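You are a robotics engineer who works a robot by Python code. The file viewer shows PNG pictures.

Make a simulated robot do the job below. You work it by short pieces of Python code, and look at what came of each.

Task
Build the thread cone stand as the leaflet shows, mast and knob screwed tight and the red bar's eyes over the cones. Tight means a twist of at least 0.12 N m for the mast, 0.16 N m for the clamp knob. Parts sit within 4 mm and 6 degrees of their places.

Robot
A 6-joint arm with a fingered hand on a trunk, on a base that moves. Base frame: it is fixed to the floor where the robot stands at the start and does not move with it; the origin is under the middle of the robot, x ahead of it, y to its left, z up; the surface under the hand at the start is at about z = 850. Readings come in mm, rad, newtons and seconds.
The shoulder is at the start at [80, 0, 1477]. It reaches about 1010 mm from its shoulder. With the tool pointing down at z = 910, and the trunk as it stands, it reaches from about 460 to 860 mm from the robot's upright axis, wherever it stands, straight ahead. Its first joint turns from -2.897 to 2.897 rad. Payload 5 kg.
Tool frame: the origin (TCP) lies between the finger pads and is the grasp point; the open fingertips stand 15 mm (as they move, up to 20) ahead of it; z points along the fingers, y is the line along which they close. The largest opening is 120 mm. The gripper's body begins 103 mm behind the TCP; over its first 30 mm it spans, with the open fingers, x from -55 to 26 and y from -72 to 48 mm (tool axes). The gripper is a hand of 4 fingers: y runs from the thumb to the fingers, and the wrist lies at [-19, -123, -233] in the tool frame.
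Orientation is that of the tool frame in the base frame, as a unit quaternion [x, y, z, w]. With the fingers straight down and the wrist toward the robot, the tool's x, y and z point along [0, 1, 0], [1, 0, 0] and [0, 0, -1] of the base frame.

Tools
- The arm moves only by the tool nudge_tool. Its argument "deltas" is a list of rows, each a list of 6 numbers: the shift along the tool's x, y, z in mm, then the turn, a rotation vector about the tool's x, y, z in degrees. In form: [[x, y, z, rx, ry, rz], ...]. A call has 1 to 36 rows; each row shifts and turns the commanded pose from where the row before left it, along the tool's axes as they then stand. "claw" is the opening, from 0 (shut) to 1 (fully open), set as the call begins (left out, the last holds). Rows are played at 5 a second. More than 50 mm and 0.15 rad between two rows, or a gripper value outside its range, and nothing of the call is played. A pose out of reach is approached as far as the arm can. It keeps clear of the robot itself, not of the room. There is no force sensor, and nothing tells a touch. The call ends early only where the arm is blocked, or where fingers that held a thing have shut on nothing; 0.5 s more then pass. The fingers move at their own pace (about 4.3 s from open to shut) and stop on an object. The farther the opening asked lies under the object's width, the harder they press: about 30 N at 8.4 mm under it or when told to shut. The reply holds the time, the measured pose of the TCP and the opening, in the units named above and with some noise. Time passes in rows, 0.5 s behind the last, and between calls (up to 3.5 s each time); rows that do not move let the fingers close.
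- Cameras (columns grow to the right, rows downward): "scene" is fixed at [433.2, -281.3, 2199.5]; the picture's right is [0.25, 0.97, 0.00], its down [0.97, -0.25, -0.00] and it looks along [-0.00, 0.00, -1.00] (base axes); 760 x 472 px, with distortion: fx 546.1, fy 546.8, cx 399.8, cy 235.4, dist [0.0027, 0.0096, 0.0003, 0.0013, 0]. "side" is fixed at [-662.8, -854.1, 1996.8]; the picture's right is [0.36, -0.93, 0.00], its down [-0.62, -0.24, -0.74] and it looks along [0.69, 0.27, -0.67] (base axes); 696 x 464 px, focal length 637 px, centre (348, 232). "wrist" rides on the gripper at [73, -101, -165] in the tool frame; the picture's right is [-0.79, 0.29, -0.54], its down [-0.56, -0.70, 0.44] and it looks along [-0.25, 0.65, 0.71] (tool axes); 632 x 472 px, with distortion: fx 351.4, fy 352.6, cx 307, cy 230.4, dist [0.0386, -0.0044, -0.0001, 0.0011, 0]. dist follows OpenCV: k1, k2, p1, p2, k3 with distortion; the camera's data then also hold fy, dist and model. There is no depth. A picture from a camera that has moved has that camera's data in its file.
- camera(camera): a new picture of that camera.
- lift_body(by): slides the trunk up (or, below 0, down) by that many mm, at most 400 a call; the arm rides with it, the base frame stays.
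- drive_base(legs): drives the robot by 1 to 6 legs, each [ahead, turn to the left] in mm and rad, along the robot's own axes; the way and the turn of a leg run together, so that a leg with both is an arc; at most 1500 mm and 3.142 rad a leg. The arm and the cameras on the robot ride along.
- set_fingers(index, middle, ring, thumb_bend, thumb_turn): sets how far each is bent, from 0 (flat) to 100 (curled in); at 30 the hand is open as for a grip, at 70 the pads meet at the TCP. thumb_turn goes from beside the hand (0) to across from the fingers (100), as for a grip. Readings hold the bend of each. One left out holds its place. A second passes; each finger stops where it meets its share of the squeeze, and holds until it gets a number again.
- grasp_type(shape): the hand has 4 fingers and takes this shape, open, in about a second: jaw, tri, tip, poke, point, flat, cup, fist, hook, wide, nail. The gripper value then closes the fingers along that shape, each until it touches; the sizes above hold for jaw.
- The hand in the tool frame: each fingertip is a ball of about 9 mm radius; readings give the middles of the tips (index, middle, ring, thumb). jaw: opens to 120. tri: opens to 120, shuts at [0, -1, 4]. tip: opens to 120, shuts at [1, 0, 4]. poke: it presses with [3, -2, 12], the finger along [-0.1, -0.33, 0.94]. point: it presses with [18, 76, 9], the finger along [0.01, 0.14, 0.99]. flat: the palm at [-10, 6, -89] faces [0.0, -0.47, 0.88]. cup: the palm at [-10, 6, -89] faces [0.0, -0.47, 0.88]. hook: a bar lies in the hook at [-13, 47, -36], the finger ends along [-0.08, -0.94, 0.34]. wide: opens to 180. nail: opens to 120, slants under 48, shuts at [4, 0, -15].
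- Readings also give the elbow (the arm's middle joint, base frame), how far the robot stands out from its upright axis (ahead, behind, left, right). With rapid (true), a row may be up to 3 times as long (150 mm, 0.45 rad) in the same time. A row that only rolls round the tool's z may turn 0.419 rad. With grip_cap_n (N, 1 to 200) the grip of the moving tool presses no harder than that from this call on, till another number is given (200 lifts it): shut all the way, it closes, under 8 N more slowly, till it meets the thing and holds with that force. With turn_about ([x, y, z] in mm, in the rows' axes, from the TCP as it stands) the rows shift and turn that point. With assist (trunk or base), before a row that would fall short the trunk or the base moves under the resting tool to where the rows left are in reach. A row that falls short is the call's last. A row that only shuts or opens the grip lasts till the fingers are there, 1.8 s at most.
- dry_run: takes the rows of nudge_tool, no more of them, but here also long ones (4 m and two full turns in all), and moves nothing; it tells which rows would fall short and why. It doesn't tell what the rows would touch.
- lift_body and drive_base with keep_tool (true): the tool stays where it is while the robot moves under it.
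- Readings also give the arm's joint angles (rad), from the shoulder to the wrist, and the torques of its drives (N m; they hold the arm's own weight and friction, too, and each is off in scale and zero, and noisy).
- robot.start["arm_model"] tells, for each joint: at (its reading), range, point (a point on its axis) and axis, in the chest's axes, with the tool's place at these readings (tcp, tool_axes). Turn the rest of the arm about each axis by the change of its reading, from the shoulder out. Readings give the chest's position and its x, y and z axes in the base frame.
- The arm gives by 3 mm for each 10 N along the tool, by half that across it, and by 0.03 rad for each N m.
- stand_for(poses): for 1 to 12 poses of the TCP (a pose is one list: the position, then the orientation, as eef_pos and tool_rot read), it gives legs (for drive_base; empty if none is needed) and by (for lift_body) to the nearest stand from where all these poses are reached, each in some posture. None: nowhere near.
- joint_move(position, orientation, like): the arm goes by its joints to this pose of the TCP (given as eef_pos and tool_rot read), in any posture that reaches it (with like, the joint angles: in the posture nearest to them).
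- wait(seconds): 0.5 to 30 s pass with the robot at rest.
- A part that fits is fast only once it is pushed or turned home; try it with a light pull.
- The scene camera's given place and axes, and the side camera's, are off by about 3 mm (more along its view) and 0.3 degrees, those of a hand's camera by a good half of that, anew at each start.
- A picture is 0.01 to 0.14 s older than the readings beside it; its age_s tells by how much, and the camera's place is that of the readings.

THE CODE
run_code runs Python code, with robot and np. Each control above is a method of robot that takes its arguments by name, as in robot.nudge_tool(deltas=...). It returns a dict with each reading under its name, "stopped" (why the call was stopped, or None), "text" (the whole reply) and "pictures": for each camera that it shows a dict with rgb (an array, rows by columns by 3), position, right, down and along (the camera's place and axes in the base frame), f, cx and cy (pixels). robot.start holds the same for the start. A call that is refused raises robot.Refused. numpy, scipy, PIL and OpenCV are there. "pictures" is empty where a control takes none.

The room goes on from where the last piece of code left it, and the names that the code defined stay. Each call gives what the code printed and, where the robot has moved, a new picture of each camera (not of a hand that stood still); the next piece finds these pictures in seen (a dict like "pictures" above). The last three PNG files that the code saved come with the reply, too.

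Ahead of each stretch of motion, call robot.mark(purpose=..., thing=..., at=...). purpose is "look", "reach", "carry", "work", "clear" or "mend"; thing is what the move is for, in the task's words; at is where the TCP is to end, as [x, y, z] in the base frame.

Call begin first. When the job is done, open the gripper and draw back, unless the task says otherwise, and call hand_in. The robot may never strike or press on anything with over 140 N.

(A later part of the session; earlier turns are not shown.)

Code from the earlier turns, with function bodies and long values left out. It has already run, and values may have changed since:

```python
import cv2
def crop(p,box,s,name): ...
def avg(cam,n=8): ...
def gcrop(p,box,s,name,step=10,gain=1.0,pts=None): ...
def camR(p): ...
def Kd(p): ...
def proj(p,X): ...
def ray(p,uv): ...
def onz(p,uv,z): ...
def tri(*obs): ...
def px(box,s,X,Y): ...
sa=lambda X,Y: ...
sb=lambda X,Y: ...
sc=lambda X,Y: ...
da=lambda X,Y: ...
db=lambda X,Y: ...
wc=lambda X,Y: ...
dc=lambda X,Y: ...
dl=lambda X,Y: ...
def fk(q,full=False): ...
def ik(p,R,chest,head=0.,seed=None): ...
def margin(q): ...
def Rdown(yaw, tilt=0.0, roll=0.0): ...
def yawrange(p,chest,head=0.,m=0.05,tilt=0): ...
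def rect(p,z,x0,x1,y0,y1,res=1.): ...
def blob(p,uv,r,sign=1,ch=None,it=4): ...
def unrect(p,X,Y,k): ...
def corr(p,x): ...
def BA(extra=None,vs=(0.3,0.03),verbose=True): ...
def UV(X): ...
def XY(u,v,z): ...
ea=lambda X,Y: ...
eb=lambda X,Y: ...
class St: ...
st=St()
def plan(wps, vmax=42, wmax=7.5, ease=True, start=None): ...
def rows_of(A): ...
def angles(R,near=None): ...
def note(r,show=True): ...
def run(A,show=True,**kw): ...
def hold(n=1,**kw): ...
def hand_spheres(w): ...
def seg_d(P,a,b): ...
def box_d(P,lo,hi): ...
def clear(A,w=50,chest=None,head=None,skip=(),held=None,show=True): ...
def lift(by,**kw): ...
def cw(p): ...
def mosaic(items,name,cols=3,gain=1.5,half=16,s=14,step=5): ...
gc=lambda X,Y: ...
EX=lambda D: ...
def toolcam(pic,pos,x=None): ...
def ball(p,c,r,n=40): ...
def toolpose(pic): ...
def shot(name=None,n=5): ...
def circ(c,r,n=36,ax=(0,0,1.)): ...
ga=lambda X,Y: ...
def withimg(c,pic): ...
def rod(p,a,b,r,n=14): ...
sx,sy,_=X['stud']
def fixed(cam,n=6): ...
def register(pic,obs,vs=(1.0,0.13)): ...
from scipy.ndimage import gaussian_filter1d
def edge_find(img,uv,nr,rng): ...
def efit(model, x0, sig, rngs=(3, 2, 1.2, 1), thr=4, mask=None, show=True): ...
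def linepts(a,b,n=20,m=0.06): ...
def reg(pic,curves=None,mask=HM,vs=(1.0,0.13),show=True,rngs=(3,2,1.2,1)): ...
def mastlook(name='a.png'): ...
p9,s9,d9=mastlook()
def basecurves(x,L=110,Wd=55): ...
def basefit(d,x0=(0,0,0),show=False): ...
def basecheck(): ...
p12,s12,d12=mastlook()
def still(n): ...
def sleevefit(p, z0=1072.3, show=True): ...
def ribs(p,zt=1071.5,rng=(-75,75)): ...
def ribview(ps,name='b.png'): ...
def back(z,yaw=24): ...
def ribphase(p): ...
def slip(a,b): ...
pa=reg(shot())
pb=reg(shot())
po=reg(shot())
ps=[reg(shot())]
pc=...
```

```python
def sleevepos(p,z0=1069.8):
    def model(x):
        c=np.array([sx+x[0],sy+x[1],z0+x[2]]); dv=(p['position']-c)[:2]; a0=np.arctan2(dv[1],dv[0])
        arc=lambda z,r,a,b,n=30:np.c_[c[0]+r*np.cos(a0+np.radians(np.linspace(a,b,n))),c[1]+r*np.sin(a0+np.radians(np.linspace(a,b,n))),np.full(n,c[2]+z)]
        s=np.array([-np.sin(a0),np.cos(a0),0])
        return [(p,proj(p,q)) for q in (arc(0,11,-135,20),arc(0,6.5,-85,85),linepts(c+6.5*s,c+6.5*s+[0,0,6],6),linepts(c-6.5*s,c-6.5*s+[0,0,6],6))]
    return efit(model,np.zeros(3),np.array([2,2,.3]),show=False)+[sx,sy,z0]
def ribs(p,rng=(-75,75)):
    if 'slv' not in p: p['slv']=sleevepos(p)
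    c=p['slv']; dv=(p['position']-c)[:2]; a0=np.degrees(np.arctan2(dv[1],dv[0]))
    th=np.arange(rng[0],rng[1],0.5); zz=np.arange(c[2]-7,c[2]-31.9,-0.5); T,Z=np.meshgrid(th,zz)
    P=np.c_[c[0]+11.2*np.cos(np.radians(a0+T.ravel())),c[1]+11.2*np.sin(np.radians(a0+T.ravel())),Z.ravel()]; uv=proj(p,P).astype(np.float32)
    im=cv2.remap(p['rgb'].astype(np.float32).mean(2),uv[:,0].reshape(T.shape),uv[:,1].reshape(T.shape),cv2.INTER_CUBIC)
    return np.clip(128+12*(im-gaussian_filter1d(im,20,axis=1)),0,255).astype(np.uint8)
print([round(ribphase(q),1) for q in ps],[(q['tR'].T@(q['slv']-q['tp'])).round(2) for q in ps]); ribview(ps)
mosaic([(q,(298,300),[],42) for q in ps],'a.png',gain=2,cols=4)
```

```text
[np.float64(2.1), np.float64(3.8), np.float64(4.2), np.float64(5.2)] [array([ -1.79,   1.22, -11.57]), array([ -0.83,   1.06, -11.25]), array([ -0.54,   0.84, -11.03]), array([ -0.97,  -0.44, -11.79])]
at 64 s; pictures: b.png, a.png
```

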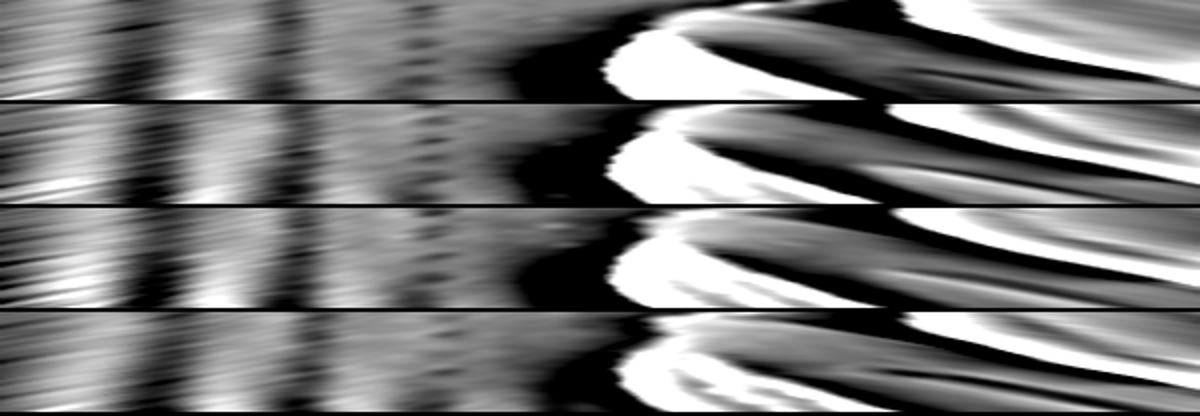

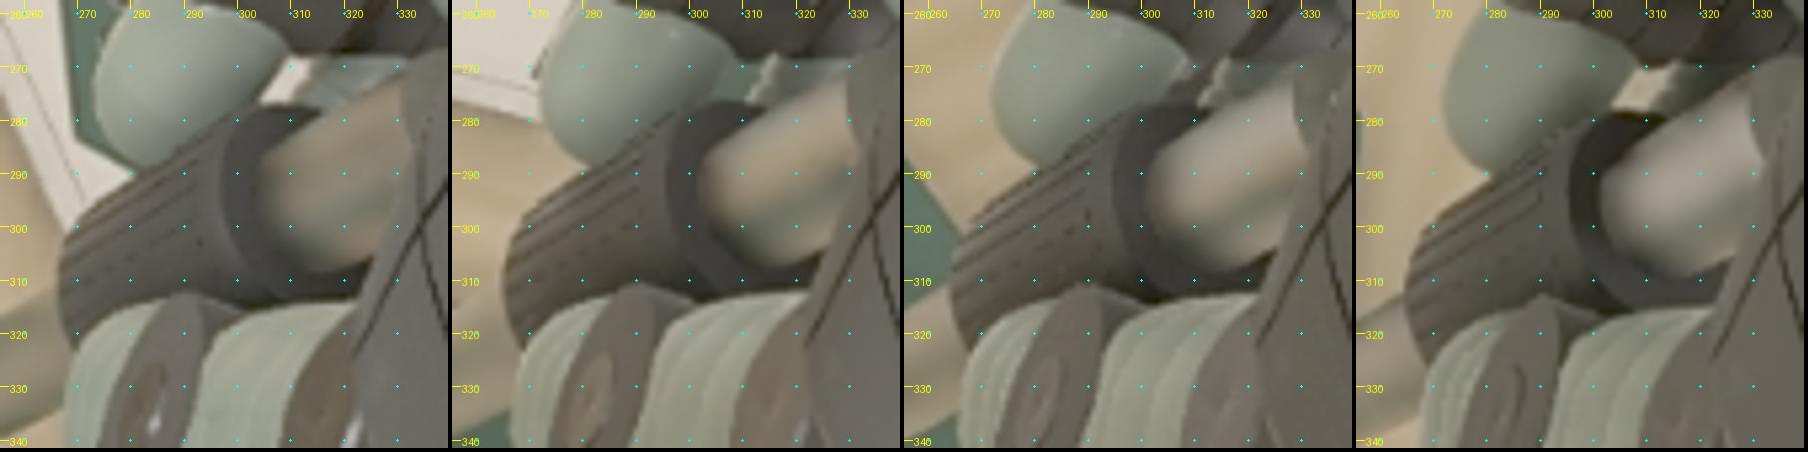

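```python
ps=ps[-1:]
for y in (-156,-175):
    run(plan([([177.6,-607.9,st.p[2]],y)],wmax=13))
    b=basecheck(); pc=reg(shot(),show=False); sleevefit(pc); s_=slip(ps[-1],pc); print('slip',s_); ps.append(pc)
    if abs(s_)>4 or abs(b[2])>0.5: break
ribview(ps); mosaic([(q,(298,300),[],42) for q in ps],'a.png',gain=2,cols=4)
```

```text
t 65.9 stop None pos [178.9, -609.7, 1059.0] err [ 1.3 -1.8  2.3] ang [-156.2   -0.2    0.4] w 13.4 bend [67.0, 65.0, 100.0, 65.0, 100.0] chest [1.2, -0.7, 1552.2] 
   tips [[11.0, 13.1, 6.0], [-10.9, 15.4, 4.3], [-33.0, -5.2, -78.2], [-1.3, -19.2, 4.6]] tq [2.77, 24.52, -1.18, 11.76, -3.24, 0.52, -0.01]
   base moved [-0.06 -0.14  0.02]
tool [ 180.3 -612.2 1058.5] [-156.21   -0.24    0.35] off [ 2.7 -4.3  1.8]
   sleeve [-0.12 -0.38 -2.72]
slip -0.2461467664898649
t 66.6 stop None pos [179.0, -609.9, 1058.6] err [ 1.4 -2.   1.9] ang [-175.1    0.1    0.4] w 13.4 bend [67.0, 65.0, 100.0, 65.0, 100.0] chest [1.3, -1.3, 1552.5] 
   tips [[10.6, 14.1, 4.7], [-10.9, 15.4, 4.3], [-33.0, -5.2, -78.2], [-1.3, -19.2, 4.6]] tq [1.96, 24.8, -1.49, 10.41, -2.56, 0.1, 0.07]
   base moved [-0.17 -0.21  0.  ]
tool [ 178.9 -611.6 1058.7] [-175.01   -0.15    0.55] off [ 1.3 -3.7  2. ]
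   sleeve [ 0.01 -0.46 -2.13]
slip 2.1634325327246877
at 67 s; pictures: scene, wrist, side, b.png, a.png
```

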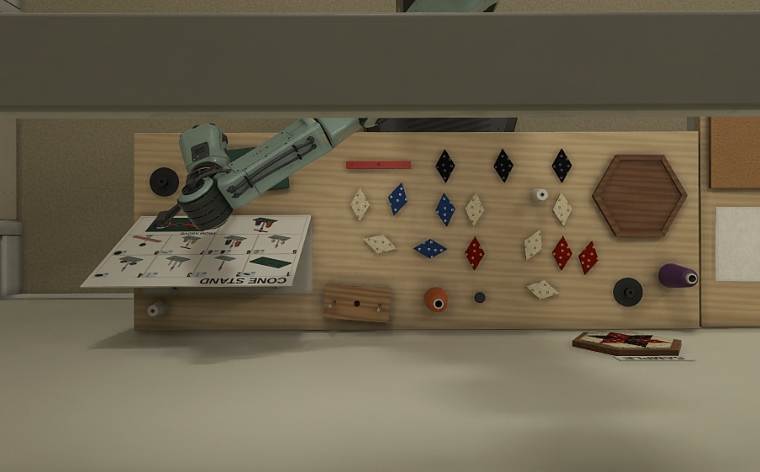

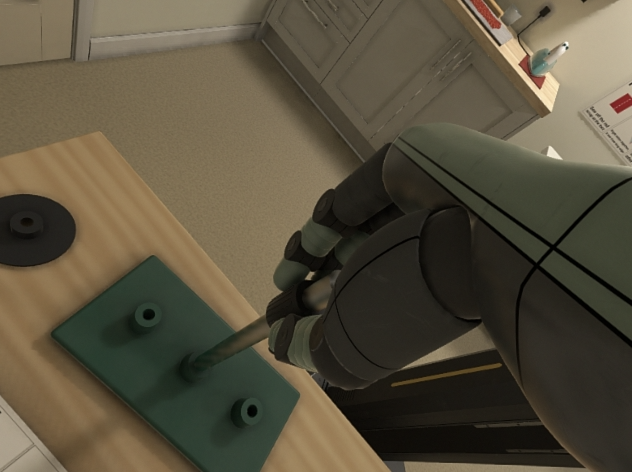

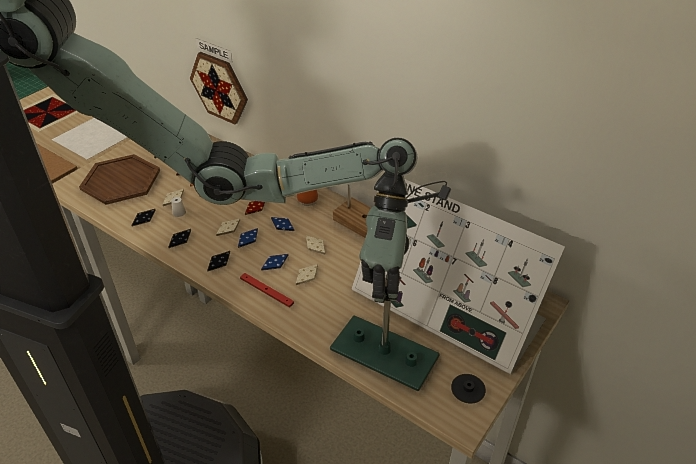

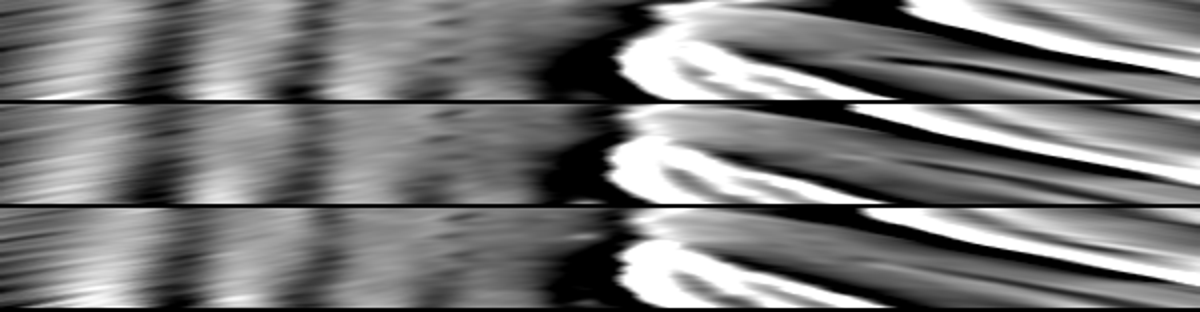

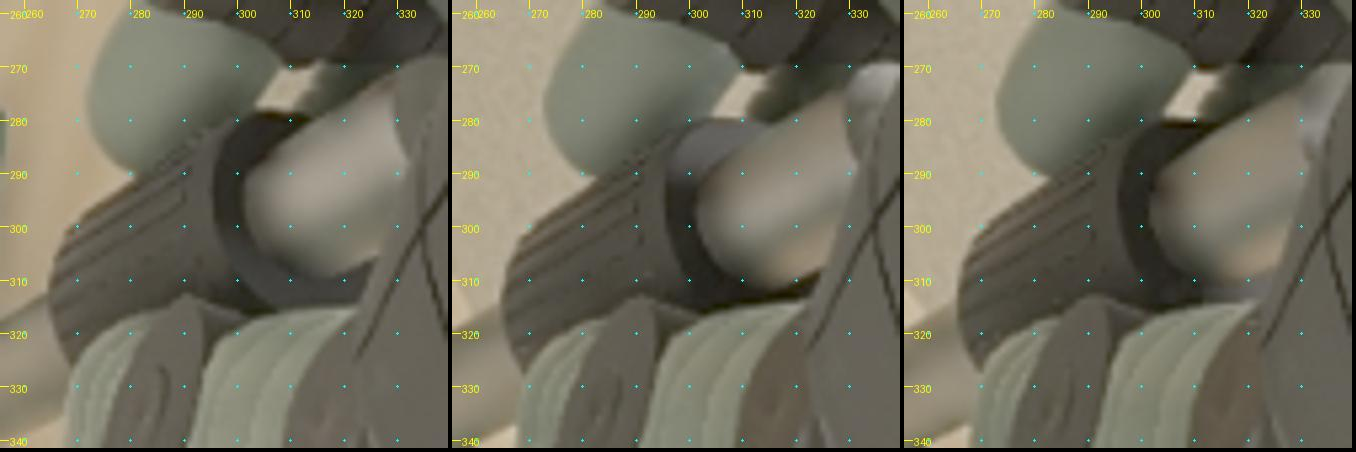

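```python
back(1057.2)
po=reg(shot()); sleevefit(po); dxy=np.r_[np.array([sx,sy])-po['tp'][:2],0]; print(dxy)
run(still(4)+np.r_[dxy,0,0,0],claw=0,grip_cap_n=12)
ps=[reg(shot())]
for y in (-16.9,-57.8,-98.7,-139.6,-164.1):
    run(plan([([177.6,-607.7,st.p[2]],y)],wmax=13))
    b=basecheck(); pc=reg(shot(),show=False); sleevefit(pc); s_=slip(ps[-1],pc); print('slip',s_); ps.append(pc)
    if abs(s_)>4 or abs(b[2])>0.5: break
ribview(ps); mosaic([(q,(298,300),[],42) for q in ps],'a.png',gain=2,cols=3)
```

```text
tool [ 177.5 -607.4 1059.3] [24.23  0.13  0.02] off [-1.   0.4  2.1]
fit [-0.18 -0.06  0.42  0.01  0.01  0.07] sd [0.62 0.6  0.36 0.1  0.1  0.05] n 144 med 0.09
   tool [ 177.73 -607.22 1058.97] [24.18  0.1   0.06]
   sleeve [ 0.01  0.53 -2.67]
[ 0.615 -1.801  0.   ]
t 72.4 stop None pos [179.4, -608.1, 1059.7] err [0.3 1.5 2.5] ang [24.   0.2  0. ] w 17.5 bend [63.0, 65.0, 95.0, 63.0, 100.0] chest [0.5, -0.4, 1551.5] 
   tips [[11.9, 18.6, 6.5], [-10.3, 15.3, 5.0], [-33.2, -7.9, -65.2], [-0.2, -20.9, 2.7]] tq [-0.36, 27.1, -0.85, 9.96, 0.33, -0.42, -0.09]
tool [ 178.1 -610.1 1061.9] [24.01  0.07  0.09] off [-1.  -0.5  4.7]
fit [-0.88  0.49  1.51 -0.03 -0.02  0.11] sd [0.62 0.61 0.37 0.1  0.1  0.05] n 142 med 0.09
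   tool [ 178.3  -609.91 1059.99] [23.92  0.07  0.17]
t 73.7 stop None pos [177.3, -608.9, 1060.0] err [-0.3 -1.2  2.8] ang [-16.8  -0.2   0.3] w 17.4 bend [65.0, 66.0, 100.0, 63.0, 100.0] chest [0.7, -0.8, 1551.5] 
   tips [[11.2, 16.6, 5.0], [-12.4, 15.4, 3.2], [-31.6, -4.8, -76.7], [-0.9, -18.2, 3.4]] tq [0.56, 22.61, -1.63, 10.24, 0.57, -0.1, 0.03]
   base moved [-0.15 -0.18 -0.  ]
tool [ 178.2 -608.9 1059.5] [-16.87  -0.29   0.23] off [ 0.6 -1.2  2.3]
   sleeve [ 0.18  0.1  -0.15]
slip 5.354170054714039
at 74 s; pictures: scene, wrist, side, b.png, a.png
```

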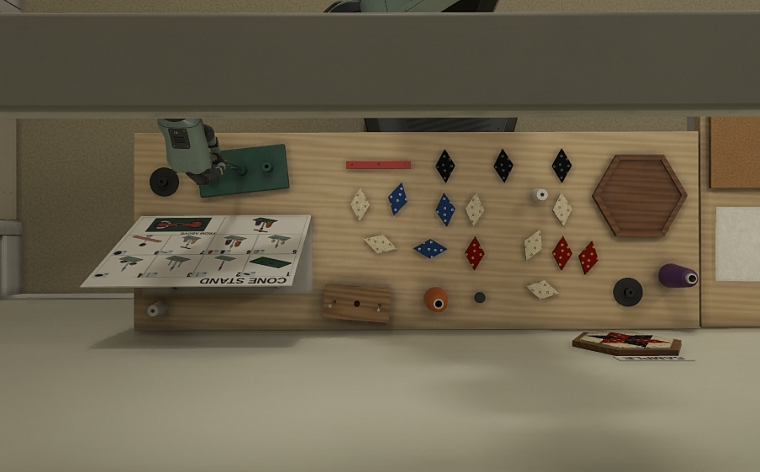

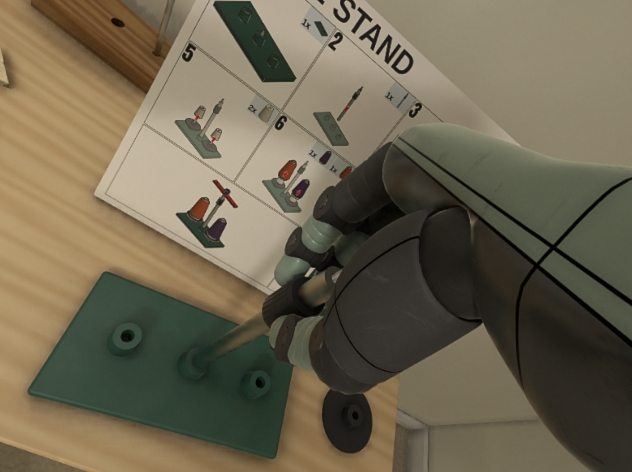

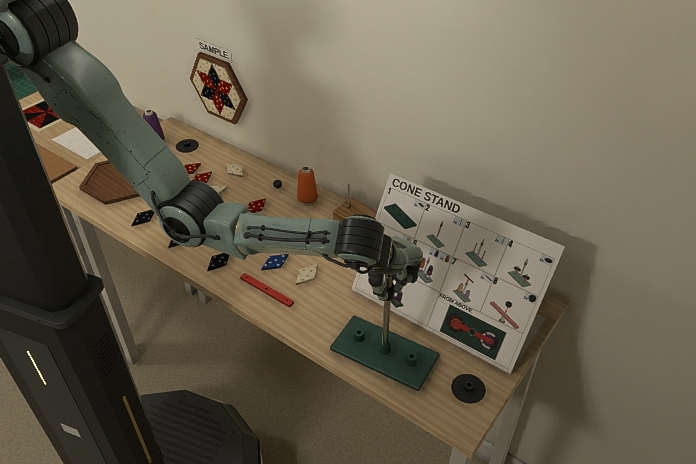

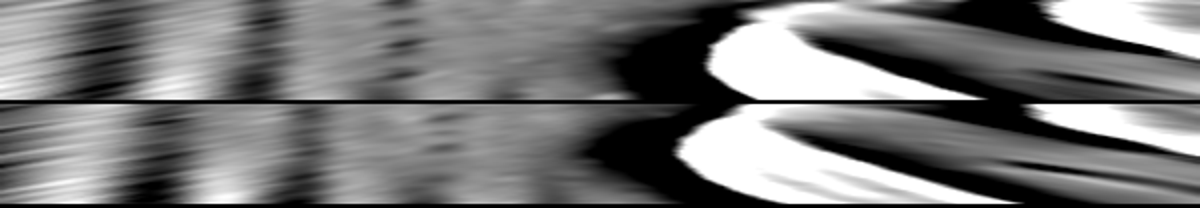

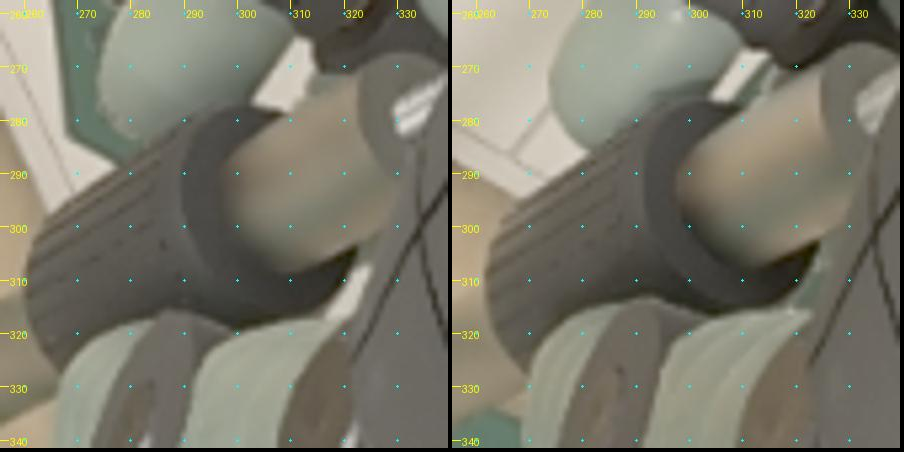

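```python
ps=ps[-1:]
for y in (-41.4,-82.3,-123.2,-164.1):
    run(plan([([177.6,-607.7,st.p[2]],y)],wmax=13))
    b=basecheck(); pc=reg(shot(),show=False); sleevefit(pc,z0=1069.5); s_=slip(ps[-1],pc); print('slip',s_); ps.append(pc)
    if abs(s_)>4 or abs(b[2])>0.5: break
ribview(ps); mosaic([(q,(298,300),[],42) for q in ps],'a.png',gain=2,cols=3)
```

```text
t 75.0 stop None pos [176.9, -608.6, 1060.1] err [-0.7 -0.9  2.9] ang [-41.3  -0.3  -0.1] w 17.3 bend [64.0, 66.0, 100.0, 63.0, 100.0] chest [0.7, -0.4, 1551.5] 
   tips [[11.4, 17.5, 5.6], [-12.4, 15.4, 3.2], [-33.1, -3.8, -76.8], [0.7, -18.3, 2.9]] tq [-0.65, 21.16, -0.73, 10.23, 0.24, 0.56, -0.12]
   base moved [-0.16 -0.17  0.  ]
tool [ 177.4 -608.6 1060.9] [-41.32  -0.39  -0.12] off [-0.2 -0.9  3.7]
   sleeve [-0.04  0.03 -0.71]
slip -2.261311041578173
t 76.5 stop None pos [175.3, -606.9, 1059.5] err [-2.3  0.8  2.3] ang [-82.4   0.    0. ] w 17.5 bend [65.0, 67.0, 100.0, 63.0, 100.0] chest [0.4, -0.6, 1551.4] 
   tips [[11.4, 17.5, 5.6], [-11.2, 14.7, 4.7], [-33.1, -3.8, -76.8], [0.8, -18.9, 3.6]] tq [0.1, 21.32, -0.58, 11.59, -0.47, 1.65, -0.2]
   base moved [-0.17 -0.16  0.  ]
tool [ 178.5 -608.5 1060.9] [-82.44  -0.01   0.06] off [ 0.9 -0.8  3.7]
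   sleeve [-0.01 -0.04 -0.55]
slip 0.21978095044488377
t 78.0 stop None pos [177.1, -606.6, 1059.8] err [-0.5  1.1  2.6] ang [-123.4   -0.1   -0.1] w 17.1 bend [65.0, 67.0, 100.0, 63.0, 100.0] chest [0.8, 0.5, 1552.1] 
   tips [[11.2, 16.3, 4.7], [-11.6, 13.9, 4.1], [-33.1, -3.8, -76.8], [0.8, -19.8, 3.0]] tq [1.38, 21.75, -1.2, 10.96, -1.78, 1.32, -0.1]
   base moved [-0.19 -0.19  0.  ]
tool [ 178.2 -608.7 1059.6] [-123.39   -0.11    0.01] off [ 0.6 -1.   2.4]
   sleeve [-0.1   0.04 -1.01]
slip 0.23480275943976636
t 79.4 stop None pos [178.4, -607.0, 1058.1] err [0.8 0.7 0.9] ang [-164.     0.1    0.3] w 16.9 bend [66.0, 67.0, 100.0, 63.0, 100.0] chest [1.1, 0.6, 1552.1] 
   tips [[11.0, 15.5, 4.5], [-11.6, 13.9, 4.1], [-33.1, -3.8, -76.8], [-0.4, -19.8, 2.9]] tq [2.8, 24.91, -1.32, 10.31, -2.78, 0.53, 0.16]
   base moved [-0.2  -0.21  0.01]
tool [ 177.9 -609.7 1060.2] [-163.99    0.03    0.34] off [ 0.3 -2.   3. ]
   sleeve [-0.27 -0.28 -1.13]
slip 2.0594451710963533
at 79 s; pictures: scene, wrist, side, b.png, a.png
```

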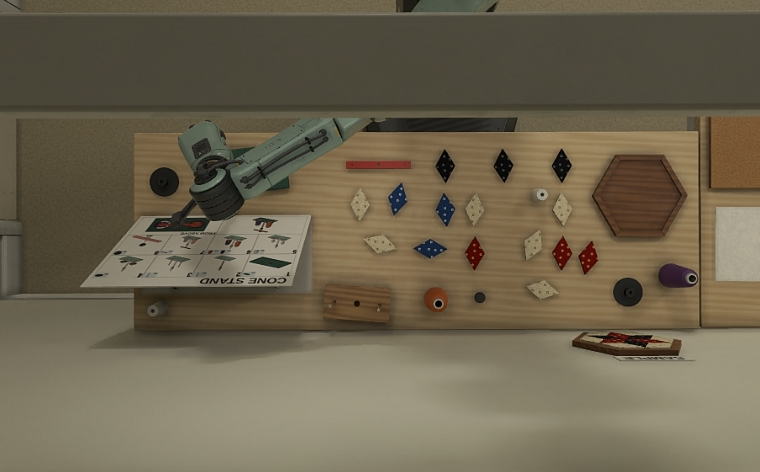

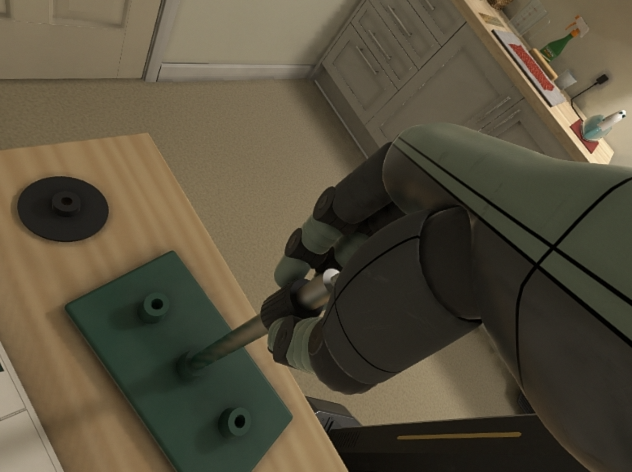

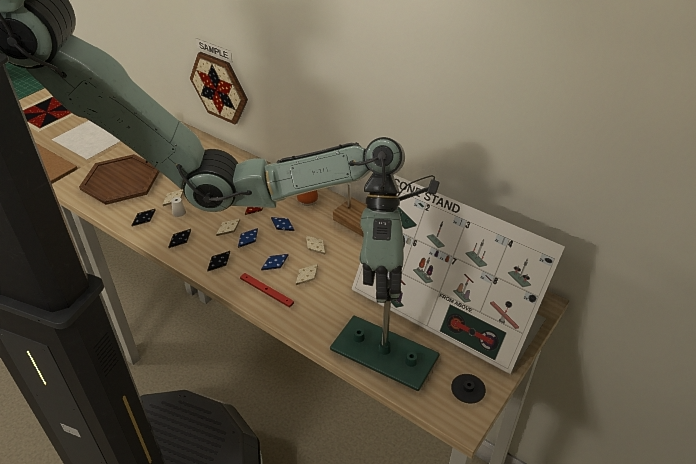

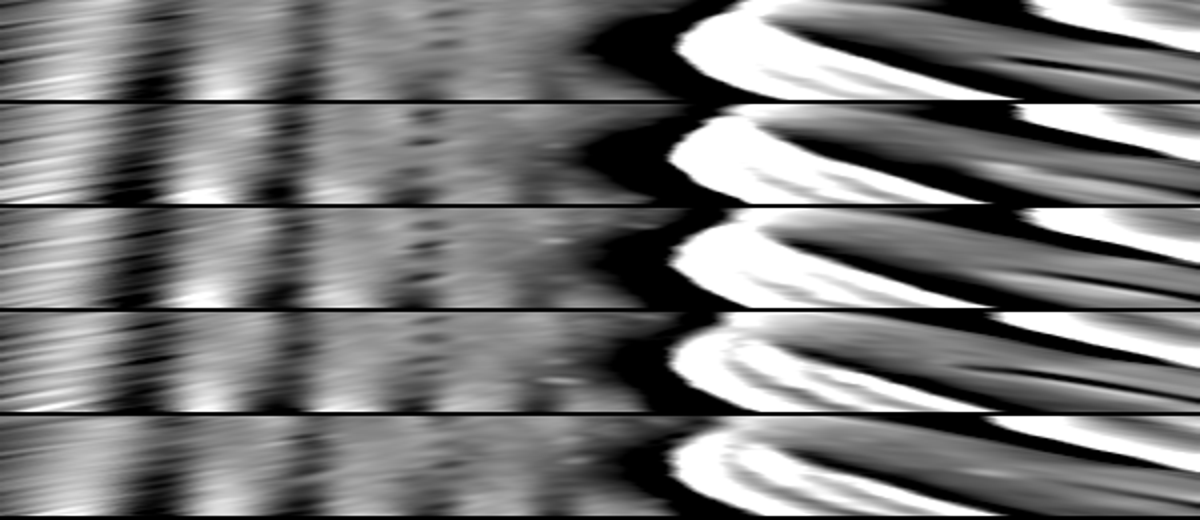

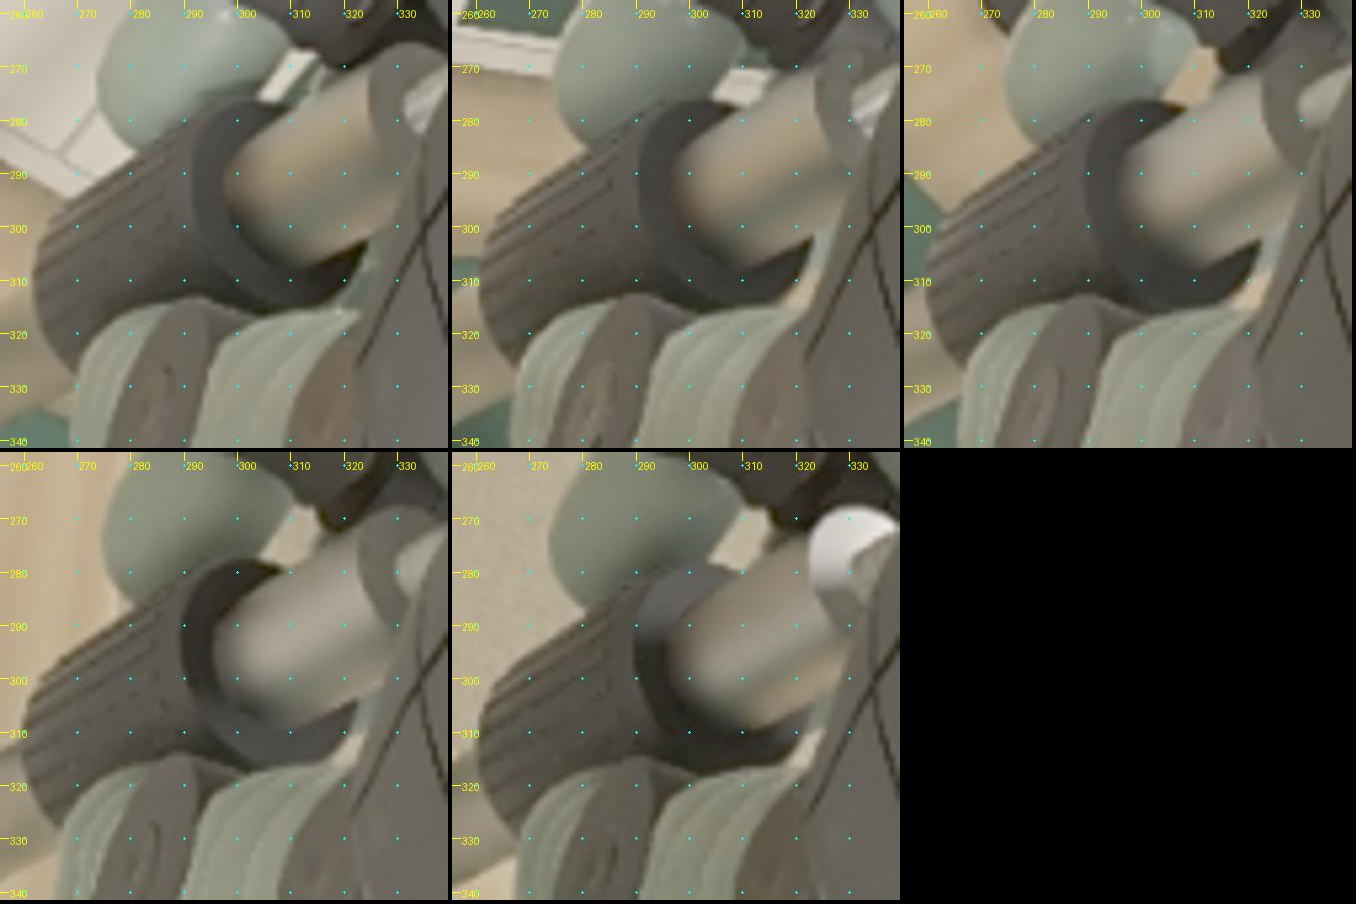

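```python
def stretch(p,uv,h,s,name=None):
    u,v=int(round(uv[0])),int(round(uv[1])); a=p['rgb'][v-h:v+h,u-h:u+h].astype(float); lo,hi=np.percentile(a,1),np.percentile(a,97)
    q=dict(p); q['rgb']=np.clip((p['rgb']-lo)/(hi-lo)*255,0,255).astype(np.uint8); return q
pic=avg('wrist',20); pn=reg(pic); dn=fixed('side',20)
its=[]
for c,h in ((pn,18),(p12,18),(po,18),(dn,10),(d12,10),(d9,10)):
    uv=proj(c,[sx,sy,883]); its.append((stretch(c,uv,h,1),uv,proj(c,np.vstack([circ([sx,sy,882.2],12,12),circ([sx,sy,882.2],6.5,10)])),h))
mosaic(its,'a.png',gain=1.1)
```

```text
fit [ 0.08  0.7   1.44 -0.02  0.04 -0.02] sd [0.62 0.6  0.37 0.09 0.1  0.06] n 144 med 0.09
   tool [ 177.18 -608.88 1058.99] [-164.      0.02    0.29]
at 79 s; pictures: a.png
```

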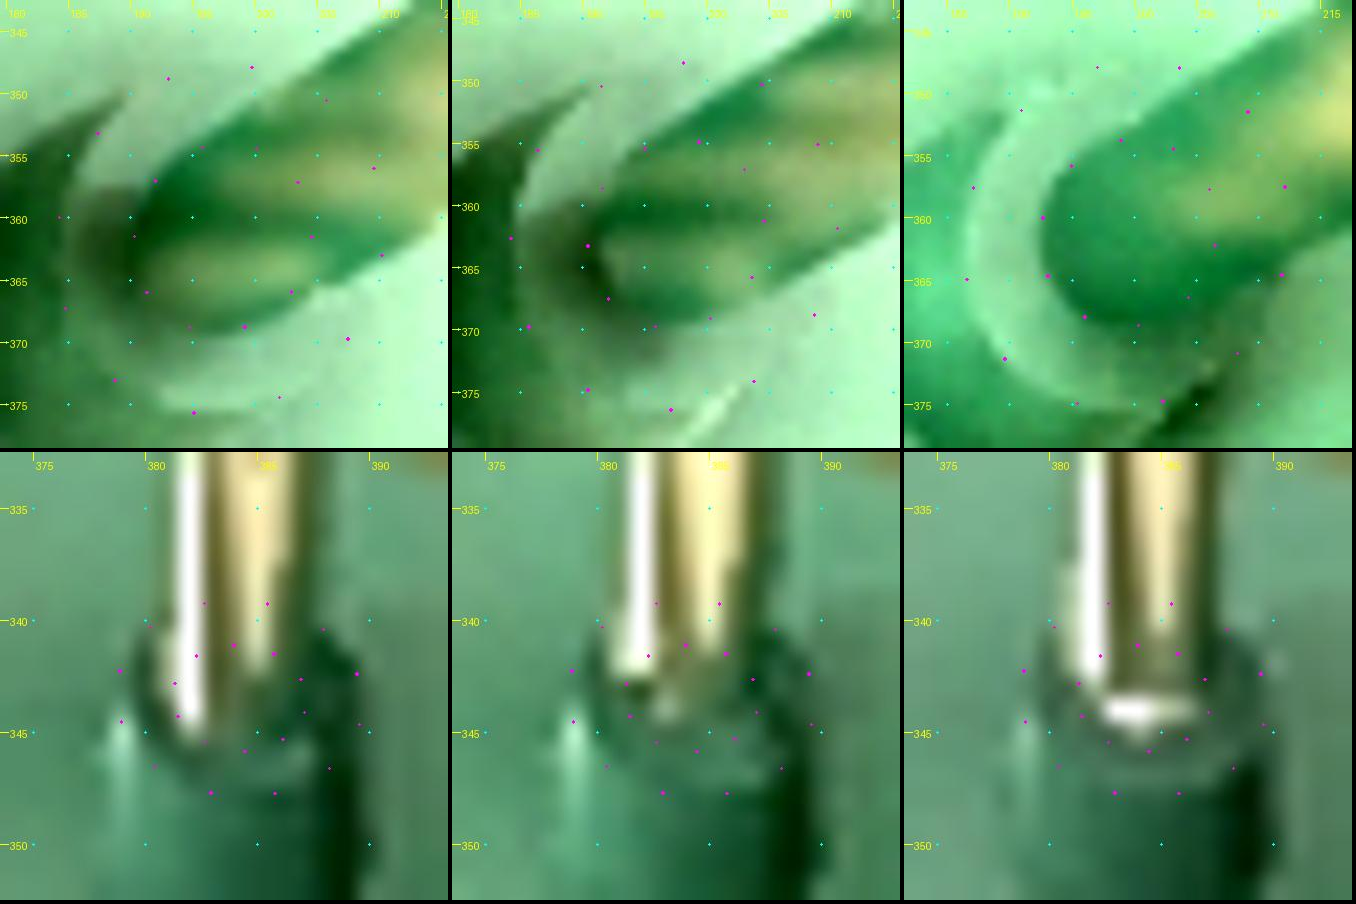

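```python
back(1055.5)
po=reg(shot()); sleevefit(po,z0=1069.5); dxy=np.r_[np.array([sx,sy])-po['tp'][:2],0]*0.5; print(dxy)
run(still(4)+np.r_[dxy,0,0,0],claw=0,grip_cap_n=14)
ps=[reg(shot())]
for y in (-16.9,-57.8,-98.7,-139.6,-164.1):
    run(plan([([177.9,-607.7,st.p[2]],y)],wmax=13))
    b=basecheck(); pc=reg(shot(),show=False); sleevefit(pc,z0=1069.5); s_=slip(ps[-1],pc); print('slip',s_); ps.append(pc)
    if abs(s_)>4 or abs(b[2])>0.5: break
ribview(ps); mosaic([(q,(298,300),[],42) for q in ps],'a.png',gain=2,cols=3)
```

```text
tool [ 176.9 -607.7 1058.6] [23.85  0.06 -0.07] off [-1.6  0.1  3.1]
fit [ 0.01  0.35  0.26 -0.02 -0.   -0.04] sd [0.62 0.6  0.36 0.1  0.1  0.05] n 143 med 0.11
   tool [ 176.96 -608.05 1058.25] [23.87  0.09 -0.1 ]
   sleeve [-0.03  0.29 -0.82]
[ 0.694 -0.486  0.   ]
t 86.2 stop None pos [177.5, -608.6, 1057.6] err [-1.7 -0.3  2.1] ang [23.9  0.1 -0.2] w 16.4 bend [66.0, 66.0, 100.0, 64.0, 100.0] chest [0.1, -1.0, 1551.4] 
   tips [[11.3, 16.3, 3.7], [-12.5, 14.8, 4.3], [-33.0, -7.2, -75.6], [-0.5, -19.5, 2.7]] tq [-0.45, 27.2, -0.77, 10.07, 0.65, -0.49, -0.11]
tool [ 178.  -609.7 1058.2] [24.03 -0.05 -0.15] off [-1.2 -1.4  2.7]
fit [-0.38 -0.12  0.11 -0.02 -0.01  0.08] sd [0.61 0.61 0.36 0.1  0.1  0.05] n 142 med 0.1
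   tool [ 177.83 -609.34 1057.88] [23.97 -0.05 -0.1 ]
t 87.5 stop None pos [178.2, -608.0, 1057.5] err [ 0.3 -0.3  2. ] ang [-16.8  -0.3   0. ] w 16.3 bend [66.0, 66.0, 100.0, 64.0, 100.0] chest [-1.5, -0.7, 1552.6] 
   tips [[11.0, 16.1, 3.9], [-10.8, 14.7, 5.1], [-33.7, -5.6, -77.1], [-0.1, -17.6, 3.4]] tq [0.65, 24.13, -1.27, 10.74, 0.51, 0.19, -0.01]
   base moved [-0.19 -0.2   0.01]
tool [ 178.2 -608.4 1057.6] [-16.81  -0.36   0.12] off [ 0.3 -0.7  2.1]
   sleeve [ 0.19  0.03 -1.92]
slip -0.6412190341937603
t 88.8 stop None pos [177.9, -607.6, 1057.3] err [0.  0.1 1.8] ang [-58.   -0.1   0.2] w 16.6 bend [65.0, 66.0, 100.0, 64.0, 100.0] chest [-1.5, -0.8, 1552.6] 
   tips [[11.0, 16.1, 3.9], [-10.8, 14.7, 5.1], [-33.7, -5.6, -77.1], [-0.1, -17.6, 3.4]] tq [0.12, 20.74, -1.42, 11.3, -0.12, 1.21, -0.06]
   base moved [-0.19 -0.18 -0.  ]
tool [ 177.7 -608.5 1057.8] [-57.97  -0.23   0.22] off [-0.2 -0.8  2.3]
   sleeve [-0.04 -0.23 -2.56]
slip 0.3394921550264165
t 90.1 stop None pos [177.6, -606.9, 1057.4] err [-0.3  0.8  1.9] ang [-98.9  -0.1   0.2] w 17.5 bend [66.0, 68.0, 100.0, 63.0, 100.0] chest [-1.3, -0.8, 1552.5] 
   tips [[11.0, 16.1, 3.9], [-12.5, 13.7, 3.9], [-33.7, -5.6, -77.1], [0.7, -19.3, 2.6]] tq [1.26, 20.56, -0.77, 11.33, -1.32, 1.13, -0.16]
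   base moved [-0.19 -0.19  0.01]
tool [ 179.5 -609.  1057.9] [-99.04  -0.22   0.27] off [ 1.6 -1.3  2.4]
   sleeve [-0.03 -0.   -2.01]
slip -0.2024103540759139
t 91.4 stop None pos [178.1, -607.4, 1057.4] err [0.2 0.3 1.9] ang [-140.    -0.3    0.5] w 17.1 bend [66.0, 68.0, 100.0, 63.0, 100.0] chest [-1.1, -0.9, 1552.5] 
   tips [[11.4, 15.3, 3.8], [-12.5, 13.8, 4.0], [-33.7, -5.6, -77.1], [-1.4, -19.4, 3.1]] tq [2.11, 22.95, -0.22, 11.47, -2.52, 0.85, -0.03]
   base moved [-0.24 -0.24  0.02]
tool [ 179.6 -610.  1058.2] [-139.93   -0.37    0.48] off [ 1.7 -2.3  2.7]
   sleeve [-0.09 -0.22 -1.98]
slip 3.012434704917524
t 92.5 stop None pos [179.0, -607.9, 1057.6] err [ 1.1 -0.2  2.1] ang [-164.5   -0.2    0.1] w 17.0 bend [66.0, 67.0, 100.0, 63.0, 100.0] chest [-1.2, -0.9, 1552.5] 
   tips [[11.4, 15.3, 3.8], [-12.5, 13.8, 4.0], [-33.7, -5.6, -77.1], [-1.4, -19.4, 3.1]] tq [1.63, 24.98, -0.81, 10.85, -2.53, 0.1, -0.1]
   base moved [-0.24 -0.26  0.02]
tool [ 179.8 -609.2 1058.5] [-164.45   -0.29    0.13] off [ 1.9 -1.5  3. ]
   sleeve [-0.05  0.08 -2.04]
slip 0.6052279654471864
at 93 s; pictures: scene, wrist, side, b.png, a.png
```

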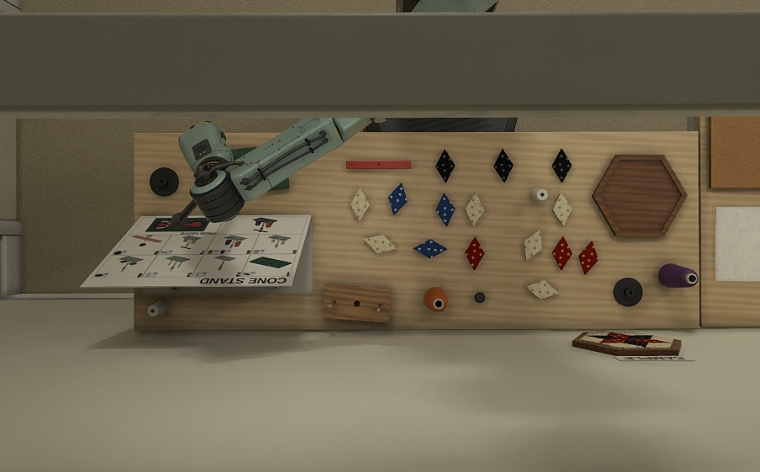

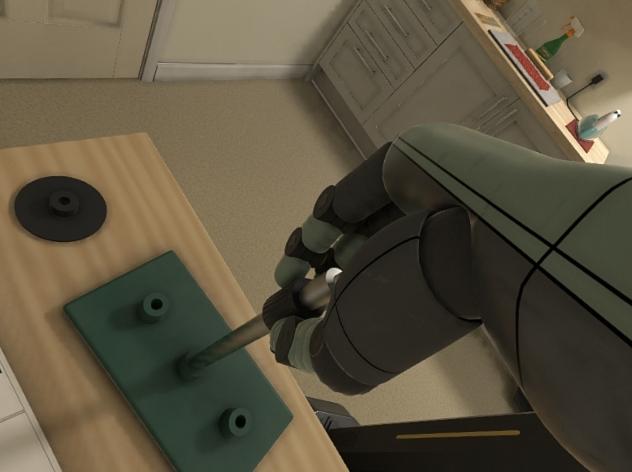

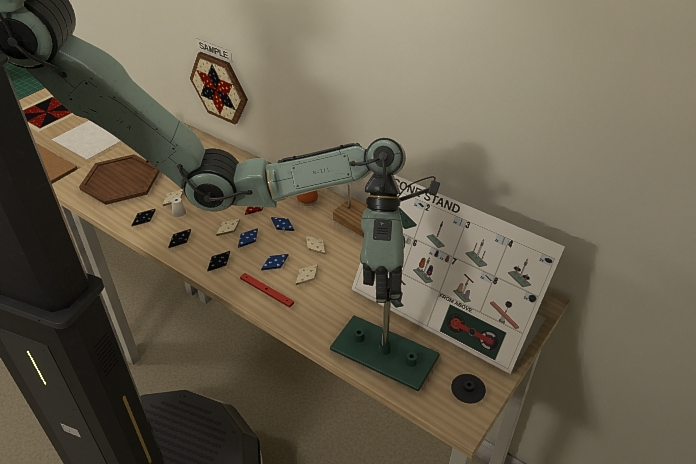

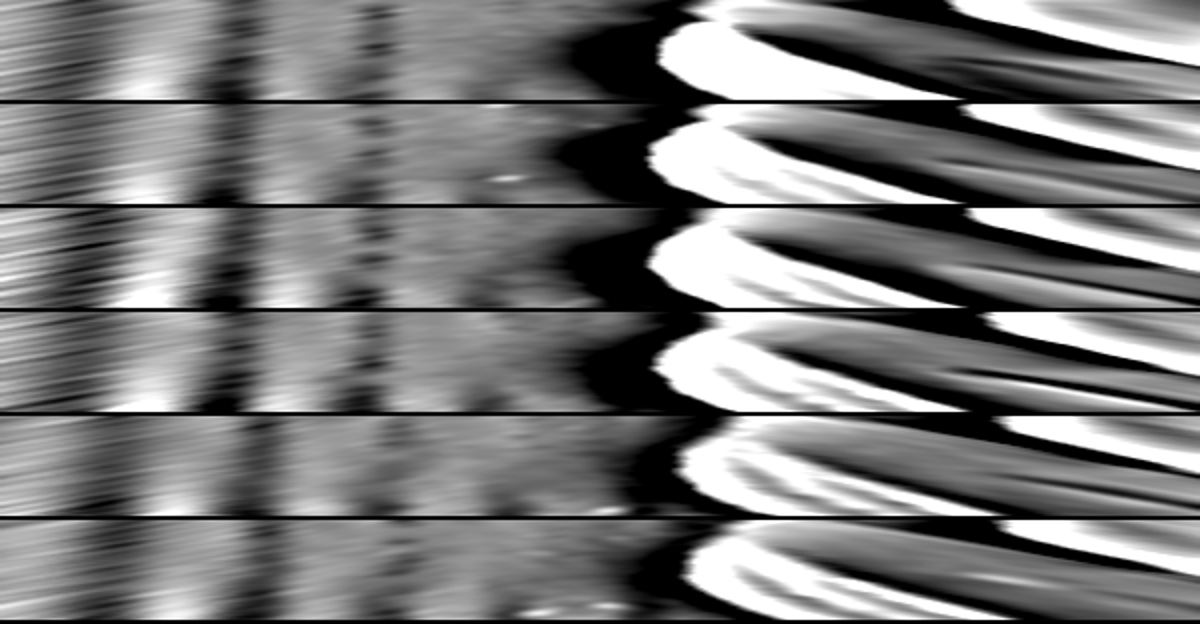

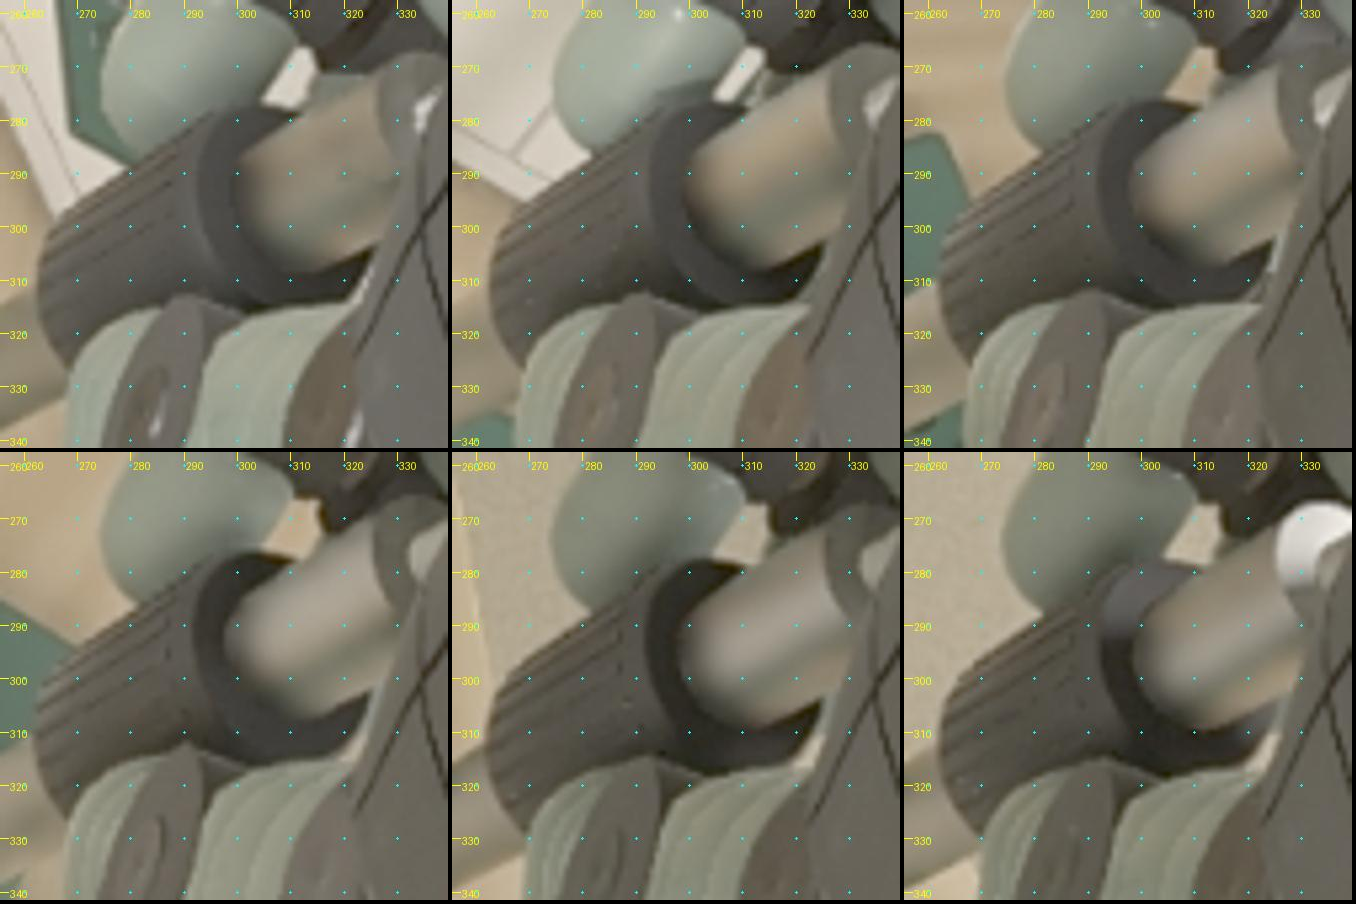

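```python
back(1055.0)
po=reg(shot()); sleevefit(po,z0=1068); dxy=np.r_[np.array([sx,sy])-po['tp'][:2],0]*0.5; print(dxy)
run(still(4)+np.r_[dxy,0,0,0],claw=0,grip_cap_n=16)
ps=[reg(shot())]
for y in (-16.9,-57.8,-98.7,-139.6,-164.1):
    run(plan([([177.9,-607.7,st.p[2]],y)],wmax=13))
    b=basecheck(); pc=reg(shot(),show=False); sleevefit(pc,z0=1068); s_=slip(ps[-1],pc); print('slip',s_); ps.append(pc)
    if abs(s_)>4 or abs(b[2])>0.5: break
ribview(ps); mosaic([(q,(298,300),[],42) for q in ps],'a.png',gain=2,cols=3)
```

```text
tool [ 176.4 -608.6 1057.5] [24.08 -0.25 -0.31] off [-2.1 -0.8  2.5]
fit [-0.62 -0.32  0.85  0.03 -0.02  0.09] sd [0.61 0.6  0.36 0.1  0.1  0.05] n 144 med 0.1
   tool [ 176.78 -607.74 1056.7 ] [24.04 -0.29 -0.23]
   sleeve [-0.11  0.14 -0.19]
[ 0.78  -0.638  0.   ]
t 98.4 stop None pos [177.6, -606.8, 1057.5] err [-1.7  1.6  2.5] ang [23.8 -0.2 -0.3] w 15.1 bend [66.0, 65.0, 97.0, 65.0, 100.0] chest [-0.7, -0.0, 1553.1] 
   tips [[12.1, 14.7, 4.7], [-12.3, 17.0, 4.0], [-33.0, -7.4, -69.0], [-0.6, -18.0, 2.4]] tq [-0.81, 28.67, -0.33, 9.58, 1.14, 0.05, -0.16]
tool [ 177.3 -607.2 1057.4] [23.93 -0.21 -0.12] off [-1.9  1.2  2.4]
fit [-0.15  0.89  0.57 -0.09  0.01  0.02] sd [0.61 0.6  0.37 0.1  0.1  0.05] n 143 med 0.11
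   tool [ 177.14 -608.1  1056.48] [23.86 -0.16 -0.14]
t 99.8 stop None pos [177.8, -605.9, 1057.5] err [-0.1  1.8  2.5] ang [-17.1  -0.    0.3] w 14.6 bend [66.0, 65.0, 100.0, 65.0, 100.0] chest [-0.0, 0.1, 1553.2] 
   tips [[12.0, 14.4, 5.1], [-12.3, 17.0, 4.0], [-32.9, -4.4, -78.6], [-0.2, -17.6, 2.9]] tq [-0.21, 26.32, -1.24, 11.68, 0.9, 1.04, -0.08]
   base moved [-0.2  -0.24  0.01]
tool [ 177.6 -607.9 1055.6] [-17.1   -0.03   0.26] off [-0.3 -0.2  0.6]
   sleeve [ 0.18 -0.11 -0.77]
slip 2.6328296341137225
t 101.1 stop None pos [178.1, -607.1, 1055.8] err [0.2 0.6 0.8] ang [-58.2  -0.1  -0.1] w 14.5 bend [66.0, 66.0, 100.0, 65.0, 100.0] chest [1.3, -1.2, 1551.4] 
   tips [[11.0, 14.8, 4.9], [-12.3, 17.0, 4.0], [-32.9, -4.4, -78.6], [0.1, -18.0, 3.5]] tq [2.43, 25.61, -1.01, 13.43, -0.48, 2.54, -0.27]
   base moved [-0.22 -0.27  0.01]
tool [ 180.3 -607.4 1056.7] [-58.11  -0.17   0.08] off [2.4 0.3 1.7]
   sleeve [ 0.32 -0.17 -0.91]
slip 0.4025738906287657
t 102.3 stop None pos [178.8, -606.2, 1056.8] err [0.9 1.5 1.8] ang [-98.5  -0.1   0.4] w 13.9 bend [67.0, 65.0, 100.0, 65.0, 100.0] chest [1.6, -1.4, 1551.4] 
   tips [[12.1, 13.1, 4.9], [-12.3, 17.0, 4.0], [-32.9, -4.4, -78.6], [-3.4, -17.8, 2.4]] tq [2.39, 23.95, -1.14, 12.81, -2.21, 2.07, -0.06]
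   base moved [ 0.   -0.04  0.03]
tool [ 180.1 -608.  1057. ] [-98.62  -0.07   0.38] off [ 2.2 -0.3  2. ]
   sleeve [-0.77  0.07  0.14]
slip 0.905494933898531
t 103.8 stop None pos [178.2, -610.6, 1057.0] err [ 0.3 -2.9  2. ] ang [-139.3   -0.2    0.4] w 14.7 bend [70.0, 63.0, 100.0, 65.0, 100.0] chest [1.4, -1.9, 1552.4] 
   tips [[11.6, 9.4, 3.2], [-11.1, 19.5, 4.8], [-32.9, -4.4, -78.6], [5.2, -15.3, 2.9]] tq [2.02, 21.04, -0.73, 10.56, -2.59, -0.21, -0.12]
   base moved [0.44 0.27 0.07]
tool [ 180.2 -611.6 1057.8] [-139.35   -0.34    0.47] off [ 2.3 -3.9  2.8]
   sleeve [ 0.04 -0.28  0.34]
slip -6.086001582107897
at 104 s; pictures: scene, wrist, side, b.png, a.png
```

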